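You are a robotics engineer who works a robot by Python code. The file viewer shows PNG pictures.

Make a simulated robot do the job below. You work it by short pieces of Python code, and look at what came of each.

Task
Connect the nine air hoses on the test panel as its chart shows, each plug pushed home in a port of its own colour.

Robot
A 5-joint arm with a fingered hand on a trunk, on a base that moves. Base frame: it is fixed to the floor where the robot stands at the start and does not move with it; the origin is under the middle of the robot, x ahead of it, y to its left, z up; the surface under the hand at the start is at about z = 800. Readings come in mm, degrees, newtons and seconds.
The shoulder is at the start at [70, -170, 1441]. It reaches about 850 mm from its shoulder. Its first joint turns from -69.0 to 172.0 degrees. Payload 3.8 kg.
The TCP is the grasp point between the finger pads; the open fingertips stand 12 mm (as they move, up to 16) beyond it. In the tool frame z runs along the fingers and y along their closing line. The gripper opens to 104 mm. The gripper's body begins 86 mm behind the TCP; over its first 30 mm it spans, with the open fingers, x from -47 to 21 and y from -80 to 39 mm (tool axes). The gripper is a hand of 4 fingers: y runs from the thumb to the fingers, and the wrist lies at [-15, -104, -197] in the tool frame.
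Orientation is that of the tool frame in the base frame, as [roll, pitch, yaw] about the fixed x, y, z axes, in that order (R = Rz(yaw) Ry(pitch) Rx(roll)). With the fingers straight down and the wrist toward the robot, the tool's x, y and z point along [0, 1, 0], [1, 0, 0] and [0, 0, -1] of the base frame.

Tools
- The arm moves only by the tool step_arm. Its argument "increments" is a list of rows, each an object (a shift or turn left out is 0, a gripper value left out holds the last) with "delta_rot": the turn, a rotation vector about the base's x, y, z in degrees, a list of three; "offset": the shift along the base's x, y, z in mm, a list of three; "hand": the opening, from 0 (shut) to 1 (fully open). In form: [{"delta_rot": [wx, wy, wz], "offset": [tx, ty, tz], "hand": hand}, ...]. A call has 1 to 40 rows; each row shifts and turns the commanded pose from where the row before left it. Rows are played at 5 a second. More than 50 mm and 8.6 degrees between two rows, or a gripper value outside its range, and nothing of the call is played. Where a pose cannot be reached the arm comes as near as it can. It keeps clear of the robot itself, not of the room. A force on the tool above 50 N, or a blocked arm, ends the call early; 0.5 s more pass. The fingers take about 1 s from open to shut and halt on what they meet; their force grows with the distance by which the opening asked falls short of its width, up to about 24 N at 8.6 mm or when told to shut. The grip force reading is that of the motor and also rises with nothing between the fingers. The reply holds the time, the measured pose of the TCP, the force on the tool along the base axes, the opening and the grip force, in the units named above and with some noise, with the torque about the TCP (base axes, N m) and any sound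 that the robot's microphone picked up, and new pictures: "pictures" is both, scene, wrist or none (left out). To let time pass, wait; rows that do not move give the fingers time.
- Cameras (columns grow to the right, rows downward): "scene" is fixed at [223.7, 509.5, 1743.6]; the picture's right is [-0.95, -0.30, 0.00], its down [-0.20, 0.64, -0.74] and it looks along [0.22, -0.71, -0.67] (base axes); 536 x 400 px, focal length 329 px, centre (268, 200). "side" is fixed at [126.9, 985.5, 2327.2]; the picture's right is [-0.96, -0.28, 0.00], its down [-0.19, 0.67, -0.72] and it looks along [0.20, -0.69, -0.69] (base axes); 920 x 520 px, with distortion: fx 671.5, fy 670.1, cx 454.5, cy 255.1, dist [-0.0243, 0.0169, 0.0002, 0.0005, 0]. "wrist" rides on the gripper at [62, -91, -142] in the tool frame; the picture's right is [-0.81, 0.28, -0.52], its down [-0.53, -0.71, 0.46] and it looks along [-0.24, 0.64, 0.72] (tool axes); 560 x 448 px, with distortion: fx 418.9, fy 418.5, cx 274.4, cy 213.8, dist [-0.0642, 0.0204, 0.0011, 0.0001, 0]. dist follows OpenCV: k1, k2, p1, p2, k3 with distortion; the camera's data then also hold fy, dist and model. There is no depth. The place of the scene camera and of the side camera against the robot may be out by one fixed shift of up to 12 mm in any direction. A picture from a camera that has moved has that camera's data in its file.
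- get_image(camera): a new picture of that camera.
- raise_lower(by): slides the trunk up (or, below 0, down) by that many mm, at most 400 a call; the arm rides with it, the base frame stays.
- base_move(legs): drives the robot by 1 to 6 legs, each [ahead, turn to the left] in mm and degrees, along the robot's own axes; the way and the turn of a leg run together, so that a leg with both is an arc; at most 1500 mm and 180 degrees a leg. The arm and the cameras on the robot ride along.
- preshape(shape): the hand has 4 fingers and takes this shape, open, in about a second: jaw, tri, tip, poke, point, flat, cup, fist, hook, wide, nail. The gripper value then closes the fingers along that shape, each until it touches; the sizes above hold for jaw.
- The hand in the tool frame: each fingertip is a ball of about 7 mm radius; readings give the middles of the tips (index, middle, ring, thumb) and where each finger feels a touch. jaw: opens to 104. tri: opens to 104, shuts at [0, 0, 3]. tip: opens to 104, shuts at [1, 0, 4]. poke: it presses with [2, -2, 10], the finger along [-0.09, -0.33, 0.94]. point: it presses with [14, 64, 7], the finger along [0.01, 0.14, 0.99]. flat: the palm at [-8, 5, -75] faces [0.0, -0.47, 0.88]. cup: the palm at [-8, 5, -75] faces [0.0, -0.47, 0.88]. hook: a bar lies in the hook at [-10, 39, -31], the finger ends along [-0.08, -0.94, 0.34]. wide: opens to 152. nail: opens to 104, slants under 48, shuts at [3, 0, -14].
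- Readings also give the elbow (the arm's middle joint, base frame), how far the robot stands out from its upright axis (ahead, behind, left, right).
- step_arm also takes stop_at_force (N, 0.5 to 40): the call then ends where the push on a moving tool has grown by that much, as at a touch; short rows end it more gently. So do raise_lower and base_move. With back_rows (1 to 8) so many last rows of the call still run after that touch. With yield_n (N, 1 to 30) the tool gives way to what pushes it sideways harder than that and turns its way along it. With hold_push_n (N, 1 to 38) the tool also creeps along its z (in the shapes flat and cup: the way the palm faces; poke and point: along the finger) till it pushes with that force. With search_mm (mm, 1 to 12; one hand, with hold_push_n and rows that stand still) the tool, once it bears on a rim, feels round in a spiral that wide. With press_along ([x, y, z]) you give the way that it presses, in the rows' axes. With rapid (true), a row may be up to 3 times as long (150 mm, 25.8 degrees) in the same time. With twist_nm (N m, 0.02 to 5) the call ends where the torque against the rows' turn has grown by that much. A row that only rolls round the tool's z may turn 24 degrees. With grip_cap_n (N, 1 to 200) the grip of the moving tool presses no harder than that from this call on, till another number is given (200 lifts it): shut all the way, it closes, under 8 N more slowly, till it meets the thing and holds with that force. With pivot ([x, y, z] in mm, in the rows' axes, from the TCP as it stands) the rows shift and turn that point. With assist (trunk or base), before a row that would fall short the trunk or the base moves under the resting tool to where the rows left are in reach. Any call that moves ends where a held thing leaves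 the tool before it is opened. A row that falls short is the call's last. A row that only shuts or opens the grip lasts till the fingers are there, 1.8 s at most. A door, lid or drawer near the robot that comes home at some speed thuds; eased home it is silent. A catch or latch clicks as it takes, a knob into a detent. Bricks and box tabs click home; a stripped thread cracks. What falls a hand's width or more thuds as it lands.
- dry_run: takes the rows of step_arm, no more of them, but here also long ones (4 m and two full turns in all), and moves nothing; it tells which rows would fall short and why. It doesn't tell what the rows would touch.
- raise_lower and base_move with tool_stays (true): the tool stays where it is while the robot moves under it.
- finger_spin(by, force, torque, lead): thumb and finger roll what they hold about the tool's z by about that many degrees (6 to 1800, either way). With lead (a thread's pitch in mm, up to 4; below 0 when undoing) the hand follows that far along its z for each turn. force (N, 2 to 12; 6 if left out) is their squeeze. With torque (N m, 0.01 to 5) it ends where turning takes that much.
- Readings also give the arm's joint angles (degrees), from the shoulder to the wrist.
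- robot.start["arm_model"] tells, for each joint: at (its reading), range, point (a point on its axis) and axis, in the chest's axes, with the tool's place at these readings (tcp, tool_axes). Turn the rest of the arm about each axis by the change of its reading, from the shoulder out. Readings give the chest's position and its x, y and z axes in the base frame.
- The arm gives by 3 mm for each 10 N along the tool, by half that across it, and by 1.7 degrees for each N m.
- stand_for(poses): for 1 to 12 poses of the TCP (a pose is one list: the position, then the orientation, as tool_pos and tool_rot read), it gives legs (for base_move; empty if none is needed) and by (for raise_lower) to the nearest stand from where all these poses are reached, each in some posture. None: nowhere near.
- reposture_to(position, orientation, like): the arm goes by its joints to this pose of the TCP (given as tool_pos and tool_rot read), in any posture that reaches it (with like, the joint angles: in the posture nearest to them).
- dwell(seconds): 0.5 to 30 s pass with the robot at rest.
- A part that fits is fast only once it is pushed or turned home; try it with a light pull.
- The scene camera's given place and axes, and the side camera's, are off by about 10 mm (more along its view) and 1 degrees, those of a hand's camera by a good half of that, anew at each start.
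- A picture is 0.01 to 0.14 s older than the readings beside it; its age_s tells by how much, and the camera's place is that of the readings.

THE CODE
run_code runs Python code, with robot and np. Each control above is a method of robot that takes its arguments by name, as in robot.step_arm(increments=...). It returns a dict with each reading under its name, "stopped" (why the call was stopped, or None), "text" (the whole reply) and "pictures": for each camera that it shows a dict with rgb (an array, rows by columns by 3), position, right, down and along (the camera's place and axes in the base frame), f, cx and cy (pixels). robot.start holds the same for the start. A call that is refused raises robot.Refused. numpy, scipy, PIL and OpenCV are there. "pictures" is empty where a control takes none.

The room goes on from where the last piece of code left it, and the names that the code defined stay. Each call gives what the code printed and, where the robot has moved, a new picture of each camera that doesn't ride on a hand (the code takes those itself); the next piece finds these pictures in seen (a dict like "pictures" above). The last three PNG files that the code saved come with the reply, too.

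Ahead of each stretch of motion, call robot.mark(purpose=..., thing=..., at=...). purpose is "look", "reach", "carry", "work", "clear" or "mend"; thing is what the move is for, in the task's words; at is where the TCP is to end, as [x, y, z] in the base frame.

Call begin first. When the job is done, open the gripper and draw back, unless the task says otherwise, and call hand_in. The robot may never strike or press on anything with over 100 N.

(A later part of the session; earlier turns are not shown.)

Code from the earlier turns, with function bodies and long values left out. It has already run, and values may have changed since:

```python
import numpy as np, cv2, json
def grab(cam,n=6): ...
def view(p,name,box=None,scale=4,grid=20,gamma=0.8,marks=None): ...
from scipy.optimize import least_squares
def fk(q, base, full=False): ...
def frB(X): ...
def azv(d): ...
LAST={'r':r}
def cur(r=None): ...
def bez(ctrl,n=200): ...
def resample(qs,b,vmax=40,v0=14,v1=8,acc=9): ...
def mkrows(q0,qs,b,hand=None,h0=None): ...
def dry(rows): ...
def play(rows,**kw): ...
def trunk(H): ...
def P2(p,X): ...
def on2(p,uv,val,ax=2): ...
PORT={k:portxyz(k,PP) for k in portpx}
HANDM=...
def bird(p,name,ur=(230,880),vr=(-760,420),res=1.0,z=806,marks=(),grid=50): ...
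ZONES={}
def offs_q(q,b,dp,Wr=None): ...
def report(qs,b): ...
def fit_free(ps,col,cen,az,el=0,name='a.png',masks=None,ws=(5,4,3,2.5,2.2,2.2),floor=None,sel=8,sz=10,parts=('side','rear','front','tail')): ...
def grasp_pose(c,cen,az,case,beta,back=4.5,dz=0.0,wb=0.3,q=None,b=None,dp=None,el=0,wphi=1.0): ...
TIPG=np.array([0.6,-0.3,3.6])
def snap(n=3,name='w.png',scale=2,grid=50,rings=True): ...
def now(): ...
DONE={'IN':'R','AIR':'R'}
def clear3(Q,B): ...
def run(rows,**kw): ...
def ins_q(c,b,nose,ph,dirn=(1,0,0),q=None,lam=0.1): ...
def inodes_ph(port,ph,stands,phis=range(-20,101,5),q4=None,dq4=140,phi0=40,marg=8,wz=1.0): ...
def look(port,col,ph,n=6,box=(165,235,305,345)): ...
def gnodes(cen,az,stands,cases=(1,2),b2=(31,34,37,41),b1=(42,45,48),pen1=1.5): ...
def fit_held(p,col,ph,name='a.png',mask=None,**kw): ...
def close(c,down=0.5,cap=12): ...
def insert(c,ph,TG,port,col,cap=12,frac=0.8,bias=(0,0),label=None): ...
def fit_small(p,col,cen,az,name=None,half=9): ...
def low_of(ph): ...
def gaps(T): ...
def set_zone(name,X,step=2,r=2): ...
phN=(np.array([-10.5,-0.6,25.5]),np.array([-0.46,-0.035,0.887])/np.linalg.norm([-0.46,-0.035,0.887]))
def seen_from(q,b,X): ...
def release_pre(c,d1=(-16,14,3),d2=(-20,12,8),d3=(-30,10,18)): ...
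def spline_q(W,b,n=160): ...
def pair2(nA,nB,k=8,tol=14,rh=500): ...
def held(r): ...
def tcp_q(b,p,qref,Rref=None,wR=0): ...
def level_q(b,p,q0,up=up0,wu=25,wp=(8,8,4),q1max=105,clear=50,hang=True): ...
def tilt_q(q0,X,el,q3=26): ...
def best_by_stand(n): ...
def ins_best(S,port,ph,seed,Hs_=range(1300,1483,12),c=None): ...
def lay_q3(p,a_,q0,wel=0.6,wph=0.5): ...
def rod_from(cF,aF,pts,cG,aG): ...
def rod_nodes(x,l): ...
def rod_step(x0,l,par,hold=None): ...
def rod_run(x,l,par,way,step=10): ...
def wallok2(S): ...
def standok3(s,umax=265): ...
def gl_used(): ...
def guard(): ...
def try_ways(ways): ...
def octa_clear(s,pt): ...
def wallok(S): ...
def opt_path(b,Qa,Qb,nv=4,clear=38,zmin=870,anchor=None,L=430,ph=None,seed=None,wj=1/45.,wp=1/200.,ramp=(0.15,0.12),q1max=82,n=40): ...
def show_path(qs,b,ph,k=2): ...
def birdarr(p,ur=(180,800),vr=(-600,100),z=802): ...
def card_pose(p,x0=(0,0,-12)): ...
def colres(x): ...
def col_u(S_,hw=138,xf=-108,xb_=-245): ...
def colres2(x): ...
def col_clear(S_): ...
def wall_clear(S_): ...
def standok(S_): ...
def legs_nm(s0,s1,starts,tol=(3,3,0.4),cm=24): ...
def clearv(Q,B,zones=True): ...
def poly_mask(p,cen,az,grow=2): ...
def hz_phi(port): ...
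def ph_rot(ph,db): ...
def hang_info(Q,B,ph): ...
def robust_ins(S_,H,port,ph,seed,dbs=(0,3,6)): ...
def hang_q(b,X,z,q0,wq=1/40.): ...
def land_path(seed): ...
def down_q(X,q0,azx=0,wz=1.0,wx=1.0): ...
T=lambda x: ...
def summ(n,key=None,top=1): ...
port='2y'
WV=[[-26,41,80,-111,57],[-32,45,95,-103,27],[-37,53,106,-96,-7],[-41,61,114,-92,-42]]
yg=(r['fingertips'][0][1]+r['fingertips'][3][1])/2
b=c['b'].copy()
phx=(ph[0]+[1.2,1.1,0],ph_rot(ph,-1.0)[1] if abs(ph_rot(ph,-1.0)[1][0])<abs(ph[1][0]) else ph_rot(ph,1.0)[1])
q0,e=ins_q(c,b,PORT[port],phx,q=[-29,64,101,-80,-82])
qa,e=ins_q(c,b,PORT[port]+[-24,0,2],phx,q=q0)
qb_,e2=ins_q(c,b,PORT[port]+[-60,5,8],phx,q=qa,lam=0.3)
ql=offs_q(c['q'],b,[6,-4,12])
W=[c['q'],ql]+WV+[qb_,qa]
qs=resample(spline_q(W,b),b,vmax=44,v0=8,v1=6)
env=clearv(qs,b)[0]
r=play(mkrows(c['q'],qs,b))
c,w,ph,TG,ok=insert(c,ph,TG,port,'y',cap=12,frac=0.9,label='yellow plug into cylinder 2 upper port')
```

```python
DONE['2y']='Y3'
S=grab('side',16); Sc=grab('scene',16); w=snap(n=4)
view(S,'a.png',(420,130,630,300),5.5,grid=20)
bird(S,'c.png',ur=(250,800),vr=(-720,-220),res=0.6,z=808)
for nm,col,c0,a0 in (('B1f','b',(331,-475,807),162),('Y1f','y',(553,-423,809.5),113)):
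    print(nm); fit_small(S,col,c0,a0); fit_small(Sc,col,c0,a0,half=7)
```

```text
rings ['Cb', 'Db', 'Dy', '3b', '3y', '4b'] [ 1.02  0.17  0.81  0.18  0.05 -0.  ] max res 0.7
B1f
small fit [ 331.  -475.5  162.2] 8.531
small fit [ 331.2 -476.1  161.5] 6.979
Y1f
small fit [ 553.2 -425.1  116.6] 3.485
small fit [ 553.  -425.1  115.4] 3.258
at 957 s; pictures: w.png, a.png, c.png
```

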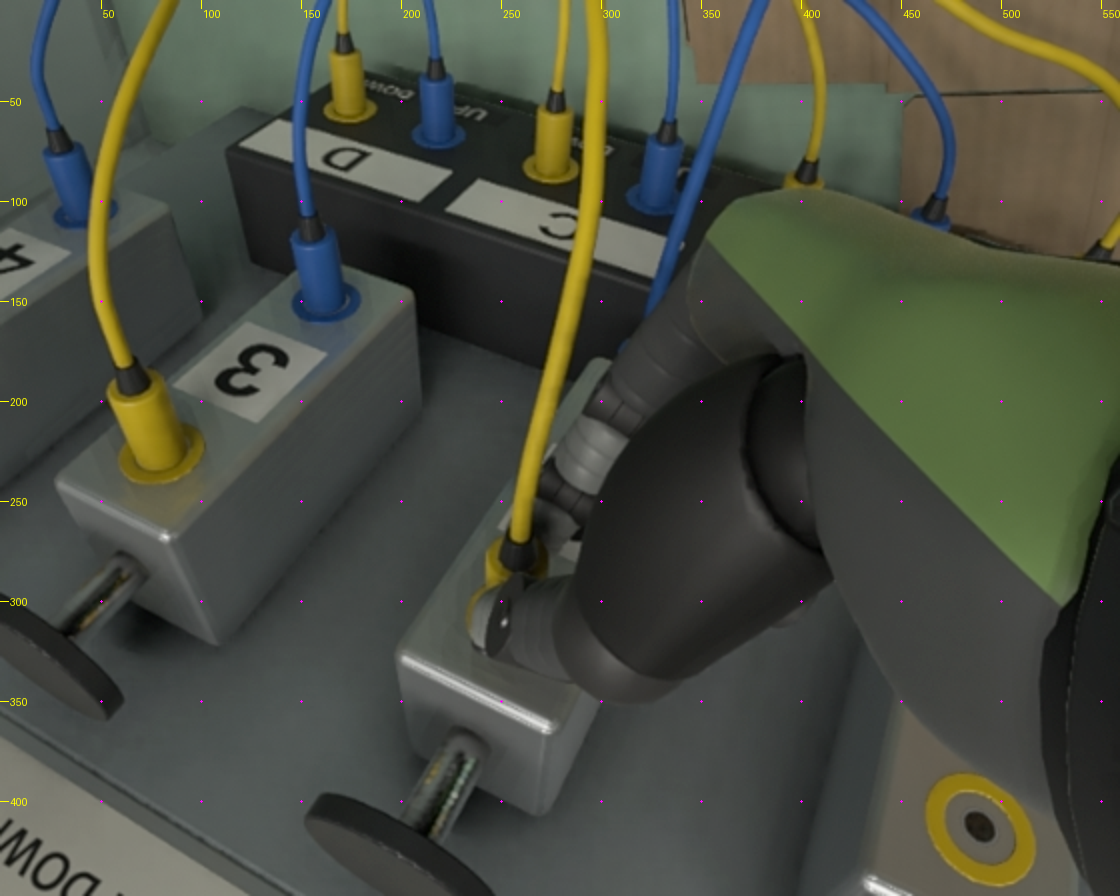

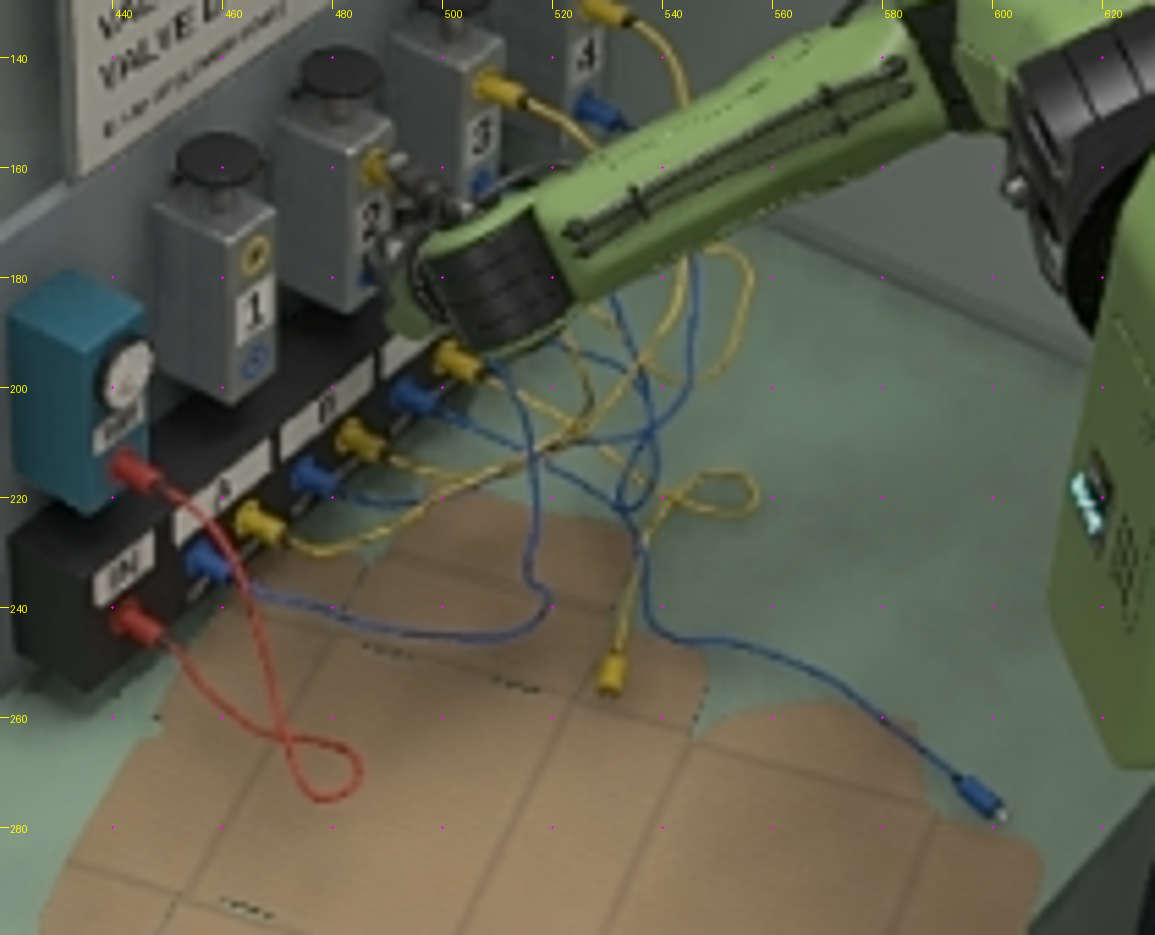

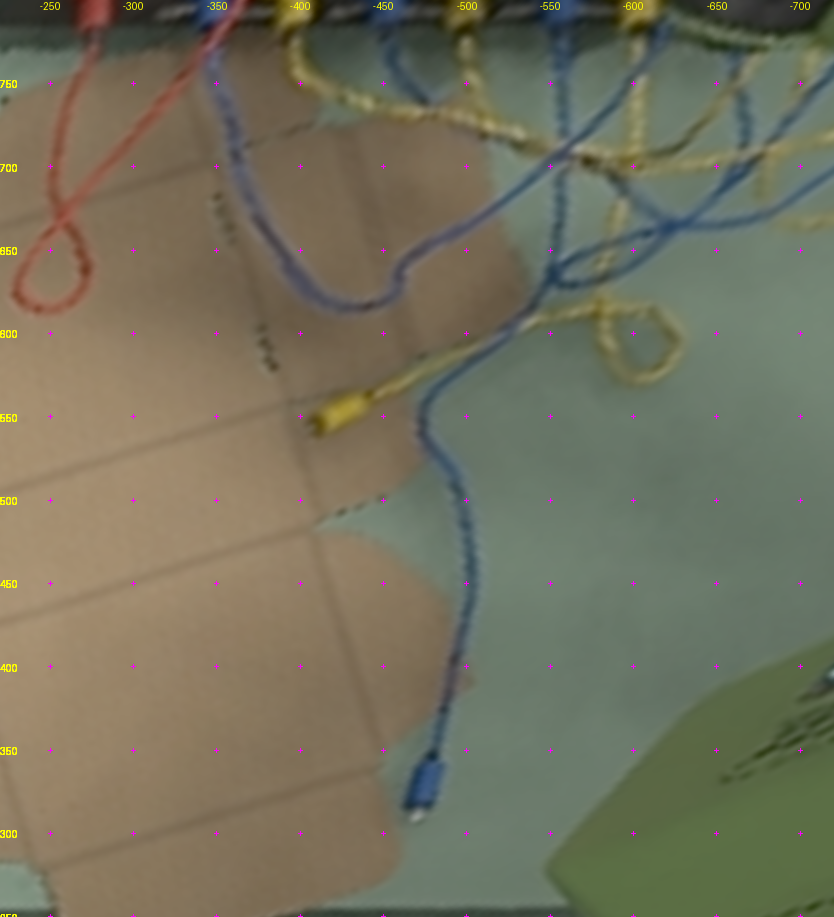

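```python
px=[(521,188),(526,197),(526.5,204),(522,209),(512,214.5),(500,220),(488,227),(478,230),(472,228)]
vs=[-460,-462,-462,-455,-435,-408,-372,-346,-338]
X=np.array([on2(S,p_,v_,ax=1) for p_,v_ in zip(px,vs)]); X=np.r_[[[733,-457,1064],[700,-457,1058],[668,-458,1035]],X,[[733,-337,871]]]; print(X.round(), np.linalg.norm(np.diff(X,axis=0),axis=1).sum())
print(P2(w,X[:5]).round(),P2(w,X[-6:]).round())
cB=np.array([329.5,-473.5,807]); azB=162
print({k:PORT[k].round() for k in ('Cb','Cy','1b','1y')})
g=np.array([(u,v,p) for u in range(100,265,10) for v in range(-400,101,15) for p in np.arange(-20,60,2)],float); g=g[standok(g)]; print(len(g))
nG=gnodes(cB,azB,g,cases=(2,),b2=(30,)); print(len(nG['S']))
for i in np.argsort(nG['cs'])[:40]: print(nG['S'][i],nG['H'][i],nG['Q'][i].round(),nG['cs'][i].round(2),col_clear(nG['S'][i]).round())
```

```text
[[ 733. -457. 1064.]
 [ 700. -457. 1058.]
 [ 668. -458. 1035.]
 [ 634. -460. 1014.]
 [ 614. -462.  987.]
 [ 609. -462.  960.]
 [ 620. -455.  938.]
 [ 644. -435.  914.]
 [ 672. -408.  894.]
 [ 693. -372.  876.]
 [ 714. -346.  868.]
 [ 733. -338.  872.]
 [ 733. -337.  871.]] 384.96081187994264
[[ 258.  265.]
 [ 268.  201.]
 [ 299.   95.]
 [ 329.  -27.]
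 [ 361. -111.]] [[444. -45.]
 [482.  12.]
 [532.  53.]
 [558.  91.]
 [556. 123.]
 [557. 123.]]
{'Cb': array([ 769., -494.,  871.]), 'Cy': array([ 769., -540.,  871.]), '1b': array([ 768., -347.,  987.]), '1y': array([ 768., -347., 1064.])}
17538
235
[ 220. -160.   14.] 1476.0 [  -6.   17.   47. -106.   91.] 0.73 24.0
[ 230. -130.   12.] 1468.0 [  -7.   19.   49. -106.   88.] 0.88 18.0
[ 250. -100.   10.] 1460.0 [ -10.   22.   51. -106.   86.] 1.05 20.0
[ 200. -145.   14.] 1468.0 [  -4.   19.   45. -107.   89.] 1.08 43.0
[ 240. -100.   10.] 1460.0 [  -8.   22.   50. -106.   86.] 1.1 30.0
[ 210. -115.   12.] 1460.0 [  -5.   21.   47. -106.   86.] 1.22 38.0
[ 230. -115.   12.] 1468.0 [  -7.   21.   47. -104.   87.] 1.25 18.0
[250. -70.   8.] 1444.0 [ -10.   25.   54. -107.   83.] 1.26 43.0
[240. -70.   8.] 1444.0 [  -8.   25.   52. -107.   83.] 1.29 53.0
[ 210. -145.   14.] 1476.0 [  -4.   19.   43. -104.   89.] 1.29 33.0
[ 190. -145.   14.] 1468.0 [  -2.   19.   43. -106.   88.] 1.29 53.0
[ 180. -175.   16.] 1476.0 [   0.   17.   40. -106.   91.] 1.3 63.0
[230. -85.  10.] 1452.0 [  -7.   24.   49. -106.   84.] 1.3 58.0
[260. -70.   8.] 1452.0 [ -10.   24.   51. -105.   83.] 1.33 33.0
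[ 220. -115.   12.] 1468.0 [  -5.   21.   44. -104.   87.] 1.42 28.0
[220. -85.  10.] 1452.0 [  -5.   23.   47. -106.   84.] 1.43 68.0
[240. -85.  10.] 1460.0 [  -7.   23.   47. -104.   84.] 1.48 48.0
[ 180. -130.   14.] 1460.0 [  -1.   21.   43. -107.   87.] 1.52 63.0
[260. -85.  10.] 1468.0 [  -9.   23.   46. -101.   85.] 1.55 28.0
[260. -40.   6.] 1436.0 [ -10.   27.   53. -105.   80.] 1.55 38.0
[240. -55.   8.] 1444.0 [  -7.   26.   49. -105.   81.] 1.59 53.0
[ 210. -100.   12.] 1460.0 [  -4.   23.   44. -105.   85.] 1.66 54.0
[260. -55.   8.] 1452.0 [  -9.   25.   49. -103.   82.] 1.66 33.0
[ 190. -100.   12.] 1452.0 [  -2.   23.   44. -106.   84.] 1.66 74.0
[210. -70.  10.] 1444.0 [  -4.   25.   47. -106.   82.] 1.7 78.0
[250. -85.  10.] 1468.0 [  -7.   22.   45. -101.   85.] 1.71 38.0
[250. -25.   6.] 1428.0 [  -9.   29.   52. -105.   78.] 1.77 48.0
[ 190. -130.   14.] 1468.0 [  -1.   20.   41. -104.   87.] 1.78 53.0
[ 210. -130.   14.] 1476.0 [  -3.   20.   40. -103.   88.] 1.78 33.0
[250. -55.   8.] 1452.0 [  -7.   25.   47. -103.   82.] 1.78 43.0
[260. -10.   4.] 1420.0 [  -9.   30.   53. -106.   77.] 1.79 43.0
[240. -25.   6.] 1428.0 [  -7.   29.   50. -105.   78.] 1.8 58.0
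[ 180. -160.   16.] 1476.0 [   1.   18.   38. -104.   90.] 1.81 59.0
[210. -40.   8.] 1428.0 [  -4.   28.   48. -107.   79.] 1.83 83.0
[ 170. -130.   14.] 1460.0 [   1.   21.   40. -106.   86.] 1.84 73.0
[260. -25.   6.] 1436.0 [  -9.   28.   50. -103.   79.] 1.86 38.0
[230. -40.   8.] 1436.0 [  -6.   28.   48. -105.   80.] 1.86 63.0
[ 200. -100.   12.] 1460.0 [  -2.   22.   42. -104.   85.] 1.91 64.0
[ 160. -160.   16.] 1468.0 [   3.   19.   38. -106.   89.] 1.91 79.0
[220. -70.  10.] 1452.0 [  -4.   25.   44. -104.   82.] 1.91 68.0
at 957 s; pictures: none, as the robot has not moved
```

```python
vs=[-466,-470,-470,-460,-438,-408,-372,-346,-338]
X=np.array([on2(S,p_,v_,ax=1) for p_,v_ in zip(px,vs)]); X=np.r_[[[733,-457,1064],[700,-457,1058],[668,-460,1035]],X,[[733,-337,871]]]
Xi=np.array([np.interp(np.linspace(0,len(X)-1,25),np.arange(len(X)),X[:,j]) for j in range(3)]).T; set_zone('h2y',Xi,step=2,r=3); ZONES['p2y']=([733,-465,1056],[768,-449,1072])
g2=np.array([(u,v,p) for u in range(100,265,20) for v in range(-260,101,20) for p in np.arange(-10,50,2.5)],float); g2=g2[standok(g2)]
nI=inodes_ph('1b',phN,g2,phis=range(30,96,5),q4=-90,dq4=80,phi0=50); print(len(nI['S'])); o=pair2(nG,nI,k=12)
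for st,H in (((220,-160,14),1476),((200,-145,14),1468),((210,-115,12),1460),((190,-145,14),1468)):
    for HH in (H,1430,1390): print(st,HH,robust_ins(st,HH,'1b',phN,[-5,20,100,-55,-120],dbs=(0,3)).round(1).tolist())
```

```text
2399
1.66 [ 230. -130.   12.] 1468.0 [  -7.   19.   49. -106.   88.] 30 0.9 leg -12.0 0.5 swing 8.0 | [ 220.  -140.    12.5] 1476.0 [ -12.   15.  106.  -53. -119.] 60 0.5 [ 0.03 -0.07  0.02  0.67  0.38  0.64]
1.67 [ 220. -160.   14.] 1476.0 [  -6.   17.   47. -106.   91.] 30 0.7 leg 0.0 1.0 swing 9.0 | [ 220. -160.   15.] 1412.0 [ -12.   18.  119.  -66. -115.] 60 0.6 [ 0.03 -0.09  0.03  0.65  0.43  0.62]
1.68 [ 230. -130.   12.] 1468.0 [  -7.   19.   49. -106.   88.] 30 0.9 leg -12.0 3.0 swing 14.0 | [ 220. -140.   15.] 1468.0 [ -14.   19.  109.  -54. -114.] 60 0.5 [ 0.03 -0.07  0.03  0.65  0.47  0.6 ]
1.69 [ 220. -160.   14.] 1476.0 [  -6.   17.   47. -106.   91.] 30 0.7 leg -63.0 8.5 swing 11.0 | [ 160.  -180.    22.5] 1444.0 [  -8.   23.  107.  -60. -107.] 60 0.5 [ 0.04 -0.07  0.04  0.61  0.56  0.56]
1.7 [ 200. -145.   14.] 1468.0 [  -4.   19.   45. -107.   89.] 30 1.1 leg 21.0 -1.5 swing 8.0 | [ 220.  -140.    12.5] 1476.0 [ -12.   15.  106.  -53. -119.] 60 0.5 [ 0.03 -0.07  0.02  0.67  0.38  0.64]
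1.73 [ 240. -100.   10.] 1460.0 [  -8.   22.   50. -106.   86.] 30 1.1 leg 0.0 0.0 swing 0.0 | [ 240. -100.   10.] 1444.0 [ -15.   19.  113.  -58. -121.] 65 0.5 [ 0.03 -0.08  0.03  0.67  0.42  0.61]
1.73 [ 220. -160.   14.] 1476.0 [  -6.   17.   47. -106.   91.] 30 0.7 leg -19.0 3.5 swing 11.0 | [ 200.  -160.    17.5] 1436.0 [ -11.   20.  113.  -61. -112.] 60 0.5 [ 0.03 -0.08  0.03  0.64  0.49  0.59]
1.75 [ 220. -160.   14.] 1476.0 [  -6.   17.   47. -106.   91.] 30 0.7 leg -38.0 3.5 swing 8.0 | [ 180.  -160.    17.5] 1460.0 [  -8.   19.  105.  -57. -114.] 60 0.5 [ 0.03 -0.08  0.03  0.64  0.46  0.61]
1.75 [ 220. -160.   14.] 1476.0 [  -6.   17.   47. -106.   91.] 30 0.7 leg -19.0 1.0 swing 11.0 | [ 200. -160.   15.] 1428.0 [  -9.   17.  113.  -63. -117.] 60 0.5 [ 0.03 -0.08  0.03  0.66  0.41  0.63]
1.75 [ 220. -160.   14.] 1476.0 [  -6.   17.   47. -106.   91.] 30 0.7 leg -63.0 6.0 swing 11.0 | [ 160. -180.   20.] 1436.0 [  -6.   20.  107.  -62. -112.] 60 0.5 [ 0.03 -0.08  0.03  0.64  0.49  0.6 ]
1.75 [ 220. -160.   14.] 1476.0 [  -6.   17.   47. -106.   91.] 30 0.7 leg 0.0 -1.5 swing 13.0 | [ 220.  -160.    12.5] 1404.0 [ -10.   14.  120.  -68. -120.] 60 0.6 [ 0.02 -0.09  0.02  0.68  0.35  0.65]
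1.76 [ 220. -160.   14.] 1476.0 [  -6.   17.   47. -106.   91.] 30 0.7 leg -82.0 8.5 swing 8.0 | [ 140.  -180.    22.5] 1460.0 [  -5.   22.  100.  -57. -108.] 60 0.5 [ 0.03 -0.07  0.03  0.62  0.54  0.58]
(220, -160, 14) 1476 [[56.4, 58.1, 0.0, 40.1, 105.1], [55.0, 56.5, 0.0, 37.9, 105.3]]
(220, -160, 14) 1430 [[57.9, 59.6, 0.0, 39.1, 113.6], [56.4, 58.0, 0.0, 36.8, 113.6]]
(220, -160, 14) 1390 [[59.5, 61.1, 0.0, 38.0, 120.2], [58.0, 59.5, 0.0, 35.8, 120.1]]
(200, -145, 14) 1468 [[59.2, 60.8, 0.0, 38.3, 103.1], [57.7, 59.2, 0.0, 36.0, 103.2]]
(200, -145, 14) 1430 [[60.6, 62.2, 0.0, 37.4, 110.0], [59.2, 60.5, 0.0, 35.1, 109.9]]
(200, -145, 14) 1390 [[62.5, 63.9, 0.0, 36.4, 116.4], [60.9, 62.2, 0.0, 34.1, 116.3]]
(210, -115, 12) 1460 [[62.5, 64.1, 0.0, 36.3, 104.7], [61.0, 62.3, 0.0, 34.0, 104.8]]
(210, -115, 12) 1430 [[63.8, 65.3, 0.0, 35.6, 110.1], [62.2, 63.5, 0.0, 33.3, 110.1]]
(210, -115, 12) 1390 [[65.8, 67.1, 0.0, 34.7, 116.6], [64.2, 65.3, 0.0, 32.3, 116.5]]
(190, -145, 14) 1468 [[59.7, 61.1, 0.0, 38.0, 101.3], [58.1, 59.5, 0.0, 35.8, 101.4]]
(190, -145, 14) 1430 [[61.1, 62.5, 0.0, 37.2, 108.2], [59.6, 60.8, 0.0, 34.9, 108.2]]
(190, -145, 14) 1390 [[62.9, 64.2, 0.0, 36.2, 114.6], [61.3, 62.4, 0.0, 33.9, 114.4]]
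at 957 s; pictures: none, as the robot has not moved
```

```python
c=now(); b=c['b'].copy(); cY=np.array([552,-424,810.]); azY=116
for H in (1421,1470):
  b1=np.r_[b[:3],H]
  for case,q0s in ((1,([-41,34,69,20,-12.],[-30,30,80,-30,-60],[-30,30,80,-60,-60])),(2,([-20,26,78,-87,150.],[-20,26,78,-87,-160.],[-30,30,80,-30,120]))):
    for q0 in q0s:
        qg,info=grasp_pose(c,cY,azY,case,90,back=1,dz=0.5,wb=0.1,q=np.array(q0,float),b=b1,wphi=0.3); R=fk(qg,b1)[1]; print(H,case,qg.round(),info,[float(x[0].round()) for x in clear3(qg,b1)],'y',R[:,1].round(2))
```

```text
1421 1 [-46.  49.  80.  -4.  66.] {'e': 0.0, 'beta': 87.7, 'phi': -0.7, 'yaw': 0.0} [30.0, -3.0, 135.0, 228.0] y [ 0.9   0.44 -0.01]
1421 1 [-46.  49.  80.  -4.  66.] {'e': 0.0, 'beta': 87.7, 'phi': -0.7, 'yaw': 0.0} [30.0, -3.0, 135.0, 228.0] y [ 0.9   0.44 -0.01]
1421 1 [-46.  49.  80.  -4.  66.] {'e': 0.0, 'beta': 87.7, 'phi': -0.7, 'yaw': 0.0} [30.0, -3.0, 135.0, 228.0] y [ 0.9   0.44 -0.01]
1421 2 [  18.   26.   27. -102.  171.] {'e': 18.34, 'beta': 111.6, 'phi': 18.7, 'yaw': -11.3} [14.0, -12.0, 28.0, 166.0] y [-0.75 -0.58  0.32]
1421 2 [   6.   26.   49. -104. -160.] {'e': 0.0, 'beta': 129.2, 'phi': 2.1, 'yaw': 0.4} [26.0, -5.0, 59.0, 158.0] y [-0.9  -0.43  0.04]
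1421 2 [  18.   26.   27. -102.  171.] {'e': 18.34, 'beta': 111.6, 'phi': 18.7, 'yaw': -11.3} [14.0, -12.0, 28.0, 166.0] y [-0.75 -0.58  0.32]
1470 1 [-36.  39.  70.  -4.  52.] {'e': 0.0, 'beta': 92.9, 'phi': 0.5, 'yaw': -0.0} [30.0, -5.0, 146.0, 187.0] y [0.9  0.44 0.01]
1470 1 [-36.  39.  70.  -4.  52.] {'e': 0.0, 'beta': 92.9, 'phi': 0.5, 'yaw': -0.0} [30.0, -5.0, 146.0, 187.0] y [0.9  0.44 0.01]
1470 1 [-36.  39.  70.  -4.  52.] {'e': 0.0, 'beta': 92.9, 'phi': 0.5, 'yaw': -0.0} [30.0, -5.0, 146.0, 187.0] y [0.9  0.44 0.01]
1470 2 [169. 133.   3. 114. 127.] {'e': 534.4, 'beta': 88.5, 'phi': -24.7, 'yaw': -0.3} [106.0, 98.0, 124.0, 226.0] y [-0.81 -0.4  -0.42]
1470 2 [169. 146.   3. 114.  57.] {'e': 503.34, 'beta': 166.6, 'phi': 14.1, 'yaw': 49.3} [119.0, 154.0, 162.0, 167.0] y [-0.88  0.42  0.24]
1470 2 [169. 124.   4. 114. 160.] {'e': 567.82, 'beta': 58.6, 'phi': -15.7, 'yaw': -29.1} [66.0, 66.0, 104.0, 261.0] y [-0.53 -0.8  -0.27]
at 957 s; pictures: none, as the robot has not moved
```

```python
def pinch_q(c,b,cen,az,roll,q0,back=1,dz=0.5,be=None,case=1):
    d=azv(az)
    def res(q):
        P,R=fk(q,b); R=c['dR']@R; tip=P+c['dp']+R@TIPG; pt=R.T@d
        return np.r_[(tip-(cen-back*d+[0,0,dz]))*3,np.degrees(np.arcsin(pt[1]))*1.5,np.degrees(np.arcsin(R[2,1]))-roll]
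    q=least_squares(res,np.array(q0,float)).x; P,R=fk(q,b); R=c['dR']@R; pt=R.T@d; T=P+c['dp']+np.array([[1.3,16,4.4],[0.1,-19,3.1]])@R.T
    print(q.round(),'beta',np.degrees(np.arctan2(abs(pt[0]),pt[2])).round(),'roll',np.degrees(np.arcsin(R[2,1])).round(1),'tips z',T[:,2].round(1),[float(x[0].round()) for x in clear3(q,b)],'res',np.abs(res(q)).max().round(2)); return q
for roll in (0,5,10,15): qg=pinch_q(c,b,cY,azY,roll,[-46,49,80,-4,66])
qg=pinch_q(c,b,cY,azY,6,[-46,49,80,-4,66])
dT=(c['dR']@fk(qg,b)[1]).T@azv(azY); q=qg
for p_ in ((535,-418,816,122),(490,-408,818,138),(420,-400,818,152),(350,-398,818,160),(312,-400,818,162)):
    q=lay_q3(np.array(p_[:3],float),p_[3],q)
print(np.linalg.norm(np.array([312,-400,818])-PORT['Cy']))
```

```text
[-45.  49.  79.  -2.  67.] beta 86.0 roll -0.0 tips z [809.7 811. ] [31.0, -2.0, 135.0, 227.0] res 0.0
[-43.  47.  68.  17.  70.] beta 76.0 roll 5.0 tips z [811.3 809.2] [32.0, 9.0, 140.0, 219.0] res 0.0
[-39.  44.  58.  31.  69.] beta 70.0 roll 10.0 tips z [812.8 807.6] [31.0, 10.0, 144.0, 208.0] res 0.0
[-35.  41.  49.  42.  68.] beta 67.0 roll 15.0 tips z [814.3 805.9] [27.0, 13.0, 140.0, 197.0] res 0.0
[-42.  46.  66.  20.  70.] beta 75.0 roll 6.0 tips z [811.6 808.9] [33.0, 10.0, 142.0, 217.0] res 0.0
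122 [-46.  47.  72.  17.  66.] az 122.0 el -3.0 phi 5.0 tips z [817. 815.] nose z 815.0 [38.0, 11.0, 148.0, 222.0]
138 [-51.  46.  77.  21.  48.] az 137.0 el -9.0 phi 8.0 tips z [819. 816.] nose z 814.0 [42.0, 48.0, 177.0, 217.0]
152 [-58.  42.  88.  15.  29.] az 151.0 el -17.0 phi 6.0 tips z [819. 817.] nose z 811.0 [40.0, 123.0, 210.0, 200.0]
160 [-63.  35.  97.   6.  13.] az 158.0 el -22.0 phi 1.0 tips z [818. 819.] nose z 809.0 [38.0, 196.0, 217.0, 141.0]
162 [-66.  30. 101.   2.   6.] az 161.0 el -24.0 phi -2.0 tips z [817. 820.] nose z 809.0 [36.0, 232.0, 219.0, 110.0]
480.5446507622549
at 957 s; pictures: none, as the robot has not moved
```

```python
b0=c['b'].copy()
for H in (1460,1476):
    b=np.r_[b0[:3],H]
    for roll in (2,5): 
        qg=pinch_q(c,b,cY,azY,roll,[-36,39,70,-4,52])
        dT=(c['dR']@fk(qg,b)[1]).T@azv(azY); q=qg
        for p_ in ((490,-408,818,138),(420,-400,818,152),(318,-400,818,162)):
            q=lay_q3(np.array(p_[:3],float),p_[3],q)
b=b0.copy()
```

```text
[-38.  41.  70.   1.  56.] beta 89.0 roll 2.0 tips z [810.3 810.3] [31.0, -2.0, 145.0, 195.0] res 0.0
138 [-45.  39.  76.  10.  36.] az 138.0 el -4.0 phi 5.0 tips z [818. 817.] nose z 816.0 [40.0, 55.0, 191.0, 187.0]
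152 [-52.  34.  83.  11.  17.] az 151.0 el -10.0 phi 4.0 tips z [818. 818.] nose z 814.0 [39.0, 130.0, 212.0, 163.0]
162 [-59.  24.  91.   5.  -4.] az 161.0 el -15.0 phi -2.0 tips z [817. 819.] nose z 812.0 [35.0, 234.0, 223.0, 103.0]
[-37.  41.  65.  10.  58.] beta 85.0 roll 5.0 tips z [811.2 809.3] [33.0, 3.0, 147.0, 193.0] res 0.0
138 [-45.  39.  73.  15.  36.] az 137.0 el -8.0 phi 7.0 tips z [819. 817.] nose z 815.0 [41.0, 55.0, 192.0, 185.0]
152 [-52.  34.  82.  12.  17.] az 151.0 el -15.0 phi 4.0 tips z [818. 817.] nose z 812.0 [39.0, 131.0, 212.0, 163.0]
162 [-59.  24.  93.   3.  -3.] az 161.0 el -19.0 phi -4.0 tips z [816. 820.] nose z 810.0 [35.0, 232.0, 225.0, 101.0]
[-35.  38.  66.   1.  52.] beta 91.0 roll 2.0 tips z [810.3 810.4] [31.0, -3.0, 147.0, 183.0] res 0.0
138 [-43.  36.  73.  10.  31.] az 138.0 el -5.0 phi 5.0 tips z [818. 817.] nose z 816.0 [39.0, 57.0, 196.0, 173.0]
152 [-49.  31.  79.  11.  13.] az 151.0 el -11.0 phi 3.0 tips z [818. 818.] nose z 814.0 [38.0, 132.0, 213.0, 149.0]
162 [-57.  22.  88.   6.  -7.] az 161.0 el -14.0 phi -3.0 tips z [816. 820.] nose z 812.0 [35.0, 235.0, 224.0, 98.0]
[-34.  38.  61.  10.  54.] beta 87.0 roll 5.0 tips z [811.2 809.3] [33.0, 2.0, 150.0, 181.0] res 0.0
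138 [-42.  36.  71.  14.  32.] az 137.0 el -8.0 phi 7.0 tips z [819. 817.] nose z 815.0 [40.0, 57.0, 197.0, 172.0]
152 [-49.  31.  79.  12.  13.] az 151.0 el -15.0 phi 4.0 tips z [818. 818.] nose z 812.0 [38.0, 132.0, 212.0, 149.0]
162 [-57.  22.  89.   3.  -6.] az 161.0 el -18.0 phi -4.0 tips z [816. 820.] nose z 811.0 [34.0, 234.0, 226.0, 96.0]
at 957 s; pictures: none, as the robot has not moved
```

```python
def lay4(p,a_,q0,wel=0.5,wph=0.5,verbose=True):
    def res(q):
        P,R=fk(q,b); R=c['dR']@R; tip=P+c['dp']+R@TIPG; d=R@dT; yaw=np.degrees(np.arctan2(d[1],d[0]))
        return np.r_[(tip-p)*2,2*((yaw-a_+180)%360-180),wel*np.degrees(np.arcsin(d[2])),wph*np.degrees(np.arcsin(R[2,1])),3*max(0,-112-q[3]),3*max(0,abs(q[4])-165),5*max(0,-62-q[0])]
    q=least_squares(res,q0).x; P,R=fk(q,b); R=c['dR']@R; d=R@dT; T=P+c['dp']+np.array([[1.3,13,4.4],[0.1,-17,3.1]])@R.T
    if verbose: print(a_,q.round(),'az',np.degrees(np.arctan2(d[1],d[0])).round(),'el',np.degrees(np.arcsin(d[2])).round(),'phi',np.degrees(np.arcsin(R[2,1])).round(),'tips z',T[:,2].round(),'nose z',(P+c['dp']+R@TIPG+24*d)[2].round(),[float(x[0].round()) for x in clear3(q,b)])
    return q
for roll in (1,3):
    qg=pinch_q(c,b,cY,azY,roll,[-46,49,80,-4,66])
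    dT=(c['dR']@fk(qg,b)[1]).T@azv(azY); q=qg
    for p_ in ((490,-408,818,138),(420,-400,820,152),(318,-400,822,162)):
        q=lay4(np.array(p_[:3],float),p_[3],q)
for off in ([0,0,35],[-20,0,35],[-15,15,35],[-25,-15,35],[-20,20,40],[-30,10,45]):
    q=offs_q(qg,b,off); print(off,seen_from(q,b,cY+azv(azY)*13),seen_from(q,b,cY-azv(azY)*13),[float(x[0].round()) for x in clear3(q,b)])
```

```text
[-45.  48.  77.   3.  68.] beta 84.0 roll 1.0 tips z [810.1 810.6] [31.0, 1.0, 136.0, 226.0] res 0.0
138 [-52.  48.  83.  11.  48.] az 138.0 el -4.0 phi 4.0 tips z [818. 818.] nose z 816.0 [40.0, 48.0, 174.0, 223.0]
152 [-58.  43.  90.  11.  29.] az 152.0 el -9.0 phi 4.0 tips z [820. 820.] nose z 816.0 [41.0, 123.0, 216.0, 198.0]
162 [-63.  28.  84.  34.   0.] az 160.0 el -18.0 phi 15.0 tips z [824. 818.] nose z 814.0 [38.0, 237.0, 192.0, 133.0]
[-44.  48.  72.  10.  69.] beta 80.0 roll 3.0 tips z [810.7 809.9] [32.0, 5.0, 138.0, 223.0] res 0.0
138 [-52.  47.  81.  14.  48.] az 138.0 el -7.0 phi 5.0 tips z [819. 817.] nose z 815.0 [40.0, 48.0, 175.0, 221.0]
152 [-58.  43.  90.  12.  29.] az 151.0 el -13.0 phi 4.0 tips z [820. 819.] nose z 815.0 [42.0, 123.0, 215.0, 199.0]
162 [-63.  28.  85.  33.  -1.] az 160.0 el -23.0 phi 15.0 tips z [824. 818.] nose z 812.0 [39.0, 238.0, 193.0, 133.0]
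[0, 0, 35] [223. 311. 205.] [271. 333. 207.] [65.0, 2.0, 133.0, 256.0]
[-20, 0, 35] [255. 286. 217.] [299. 309. 219.] [64.0, 18.0, 143.0, 257.0]
[-15, 15, 35] [265. 315. 211.] [311. 337. 213.] [65.0, 17.0, 138.0, 255.0]
[-25, -15, 35] [246. 260. 224.] [289. 281. 225.] [64.0, 21.0, 148.0, 258.0]
[-20, 20, 40] [276. 319. 217.] [320. 341. 218.] [69.0, 23.0, 140.0, 260.0]
[-30, 10, 45] [278. 294. 229.] [320. 315. 230.] [73.0, 27.0, 145.0, 267.0]
at 957 s; pictures: none, as the robot has not moved
```

```python
b0=c['b'].copy(); H1=1460; b=np.r_[b0[:3],H1]
qg=pinch_q(c,b,cY,azY,3,[-38,41,70,1,56])
for off in ([-14,-35,38],[-20,-30,38],[-20,-40,40]):
    q=offs_q(qg,b,off); print(off,seen_from(q,b,cY+azv(azY)*13),seen_from(q,b,cY-azv(azY)*13),[float(x[0].round()) for x in clear3(q,b)])
qh=offs_q(qg,b,[-18,-38,38])
pre=release_pre(c,(-14,14,3),(-20,14,8),(-30,8,10)); qs1=resample(pre,b0,vmax=25,v0=7,v1=8); report(qs1,b0)
path=opt_path(b,[pre[-1]],[qh],nv=3,clear=40,zmin=880)
qs2=resample(path,b,vmax=44,v0=10,v1=7); print(len(qs2)); show_path(qs2,b,phN)
```

```text
[-38.  41.  68.   4.  57.] beta 88.0 roll 3.0 tips z [810.6 810. ] [32.0, -0.0, 146.0, 195.0] res 0.0
[-14, -35, 38] [194. 238. 219.] [236. 263. 223.] [68.0, 18.0, 162.0, 233.0]
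[-20, -30, 38] [209. 240. 222.] [250. 264. 226.] [68.0, 24.0, 164.0, 232.0]
[-20, -40, 40] [197. 226. 225.] [239. 251. 229.] [70.0, 23.0, 166.0, 235.0]
rows 6 env [-22 -13   0  12  17  20] self 265.0
  path [[743, -451, 1063], [734, -442, 1065], [719, -431, 1071], [701, -424, 1077], [689, -421, 1081], [683, -419, 1083]] [ 683. -419. 1083.]
cost 1.53 [[-46, 68, 120, -69, -43], [-57, 71, 115, -47, -8], [-61, 63, 104, -21, 30]]
26
[[ -32   64  116  -92  -75  682 -417 1118   -2    1    1  102   45  214]
 [ -36   65  118  -86  -67  673 -408 1101    0    2    0  110   50  215]
 [ -43   67  120  -75  -52  653 -393 1069    1    1   -2  131   68  217]
 [ -49   69  119  -63  -35  628 -389 1034   -3   -3   -5  156   71  214]
 [ -54   71  117  -53  -18  604 -397 1001   -9   -9   -6  176   66  206]
 [ -58   71  114  -44   -4  577 -404  971  -16  -16   -7  160   69  201]
 [ -60   69  112  -35    9  547 -408  946  -23  -25   -8  142   88  198]
 [ -61   66  109  -27   20  523 -412  926  -30  -34   -8  127   90  196]
 [ -61   63  103  -19   32  512 -419  908  -38  -42   -7  114   84  190]
 [ -58   59   96  -12   43  515 -430  891  -48  -49   -7  101   66  180]
 [ -55   56   88   -5   53  524 -444  874  -57  -56   -6   87   42  170]
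 [ -52   52   80    2   62  531 -457  861  -66  -62   -5   75   28  165]
 [ -50   51   76    5   67  534 -463  854  -71  -66   -5   69   22  165]]
at 957 s; pictures: none, as the robot has not moved
```

```python
rows=[{'hand':0.24}]+mkrows(c['q'],qs1,b0); print(dry(rows))
robot.mark(purpose='clear',thing='yellow plug in cylinder 2 upper port',at=list(frB(fk(qs1[-1],b)[0])))
r=play(rows[:4],stop_at_force=4,grip_cap_n=12)
assert r['stopped'] is None
r=play(rows[4:]); trunk(H1); cb=cur()
robot.mark(purpose='reach',thing='free plug of the valve C yellow hose',at=list(frB(cY)))
t=np.linspace(0,1,len(qs2)+1)[1:,None]
r=run(mkrows(cb['q'],qs2+(1-t)*(cb['q']-pre[-1]),cb['b'],hand=0.2))
w=snap(); c=now()
```

```text
every row is in reach
t 959.5 stopped: None | p [ 718.5 -430.3 1070.9] q [-27.7  62.1 107.6 -87.2 -80.8] b [  58.2 -220.7   46.7 1421.5] | F [0.3 0.6 0.1] w 28.0 g 0.1 | fk err [ 1.2 -1.3 -0.5] [ 0.1 -0.  -0.1]
    {"joints allow a turn about the tool's z of": [0.0, 0.0]}
t 960.5 stopped: None | p [ 680.8 -417.8 1084. ] q [-31.2  63.  116.3 -94.4 -77.4] b [  58.5 -220.8   46.7 1421.5] | F [ 0.2 -0.  -0.5] w 28.0 g 0.1 | fk err [-0.3 -1.5  0.2] [-0.  0. -0.]
    {"joints allow a turn about the tool's z of": [0.0, 0.0]}
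t 961.6 stopped: None | p [ 681.6 -418.6 1122.9] q [-31.2  63.  116.2 -94.4 -77.4] b [  60.1 -222.6   46.7 1461.4] | F [0.7 0.7 0.3] w 28.2 g 0.2 | fk err [-1.3 -0.  -0.7] [-0.   0.1 -0.1]
t 967.2 stopped: None | p [ 534.1 -464.5  852. ] q [-49.3  50.1  75.    5.2  67.8] b [  59.7 -222.4   46.7 1461.4] | F [-0.2  0.   0. ] w 18.8 g 0.0 | fk err [-0.9 -0.1 -1.3] [ 0.1 -0.1  0.1]
    {"joints allow a turn about the tool's z of": [0.0, 0.0]}
rings ['Bb', 'By'] [-0.01  0.39 -0.44  0.04  0.06  0.03] max res 0.2
at 967 s; pictures: scene, side, w.png
```

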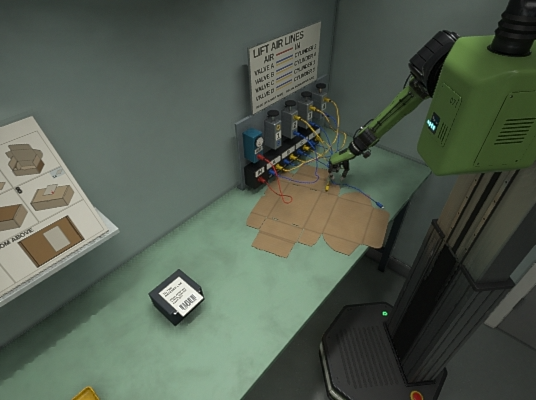

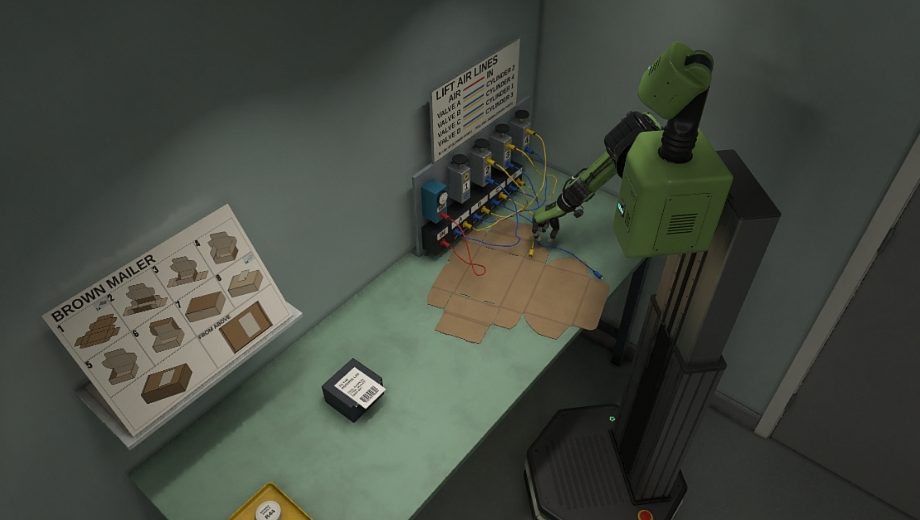

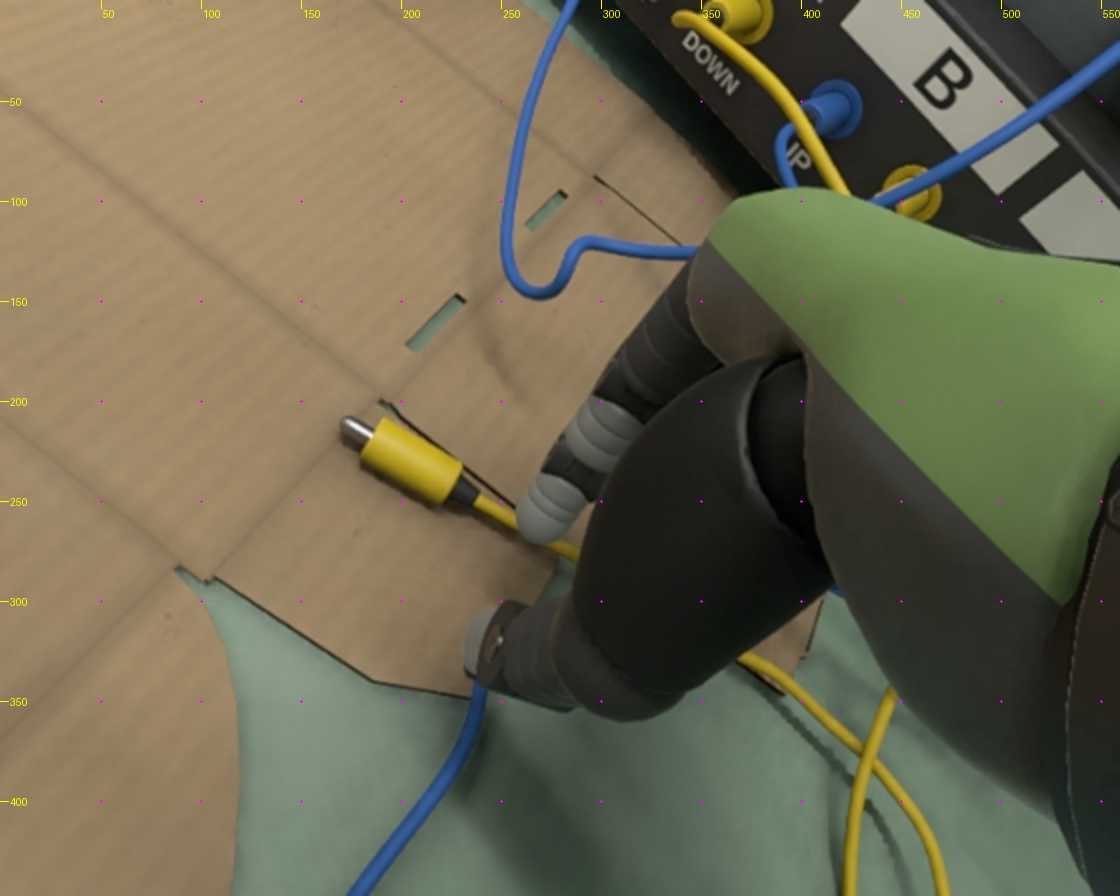

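```python
A_=on2(w,(226,241),809.5); B_=on2(w,(185,220),809.5); az0=np.degrees(np.arctan2(*(B_-A_)[[1,0]])); cen0=(A_+B_)/2; print(cen0,az0,np.linalg.norm(A_-B_))
cen,az,el=fit_free([w],'y',cen0,az0,masks=[HANDM],floor=802.5,sel=2)
b=c['b'].copy(); qg=pinch_q(c,b,cen,az,2.5,[-38,41,70,1,56],dz=1.0)
print(on2(w,(268,146),864.))
```

```text
[ 551.954 -419.766  809.5  ] 120.55691411553143 25.954745265178016
free fit [ 552.3 -419.1  809.8  118.8    1.3   -0.1] n [56] rms 0.66
[-37.  41.  70.   1.  52.] beta 91.0 roll 2.5 tips z [810.7 810.5] [32.0, -4.0, 144.0, 193.0] res 0.0
[ 578.055 -409.988  864.   ]
at 967 s; pictures: a.png
```

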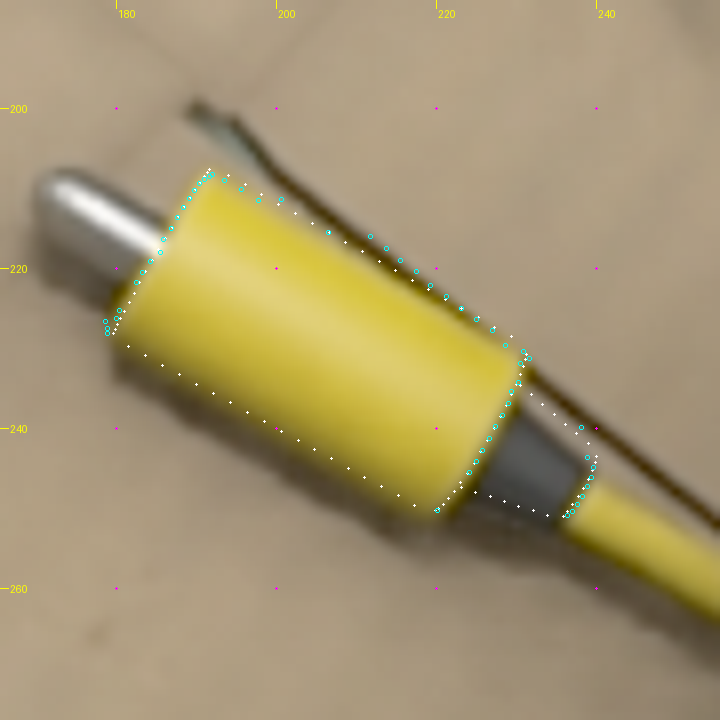

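```python
cen=np.array([551.9,-419.3,810.]); az=119.5
qg=pinch_q(c,b,cen,az,4.5,[-38,41,70,1,56],dz=1.2)
pg=fk(qg,b)[0]; p0=fk(c['q'],b)[0]
Pp=bez([p0,pg+[(p0-pg)[0]*0.3,(p0-pg)[1]*0.3,32],pg+[0,0,24],pg+[0,0,12],pg],30); path=[tcp_q(b,p_,c['q']+(qg-c['q'])*min(1,i/20),fk(qg,b)[1],wR=3) for i,p_ in enumerate(Pp)]; path=np.array(path); path[0]=c['q']; path+=np.linspace(0,1,30)[:,None]**2*(qg-path[-1])
qs=resample(path,b,vmax=18,v0=8,v1=2.5,acc=3.5); report(qs,b)
r=run(mkrows(c['q'],qs,b),stop_at_force=2.5); w=snap(name=None); c=now(); view(w,'a.png',(160,200,340,380),5)
```

```text
[-37.  40.  67.   7.  53.] beta 89.0 roll 4.5 tips z [811.7 810.2] [34.0, -3.0, 145.0, 193.0] res 0.0
rows 9 env [21 20 19 11  4  2 -2 -6 -8] self 193.0
  path [[536, -463, 853], [536, -461, 853], [540, -452, 851], [546, -439, 846], [551, -428, 839], [553, -423, 830], [554, -421, 822], [554, -421, 818], [554, -421, 816]] [ 554. -421.  816.]
t 971.0 stopped: stopped in row 9: the force on the tool changed by as much as was asked; the commanded pose now lies on the row's line, as far along as the tool got | p [ 553.2 -419.3  816.2] q [-37.5  40.8  68.    6.2  53.3] b [  59.6 -222.4   46.7 1461.3] | F [0.4 1.1 0.4] w 18.6 g 0.1 | fk err [-0.7  0.5 -1.6] [ 0.   0.1 -0. ]
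    {'touch': [None, None, None, [3.9, -21.1, 12.4]], "joints allow a turn about the tool's z of": [0.0, 0.0], 'stopped in row 9': "the force on the tool changed by as much as was asked; the commanded pose now lies on the row's line, as far along as the tool got"}
rings ['Ab', 'Ay'] [ 0.18 -0.29  0.1   0.01 -0.02 -0.06] max res 0.1
at 971 s; pictures: scene, side, a.png
```

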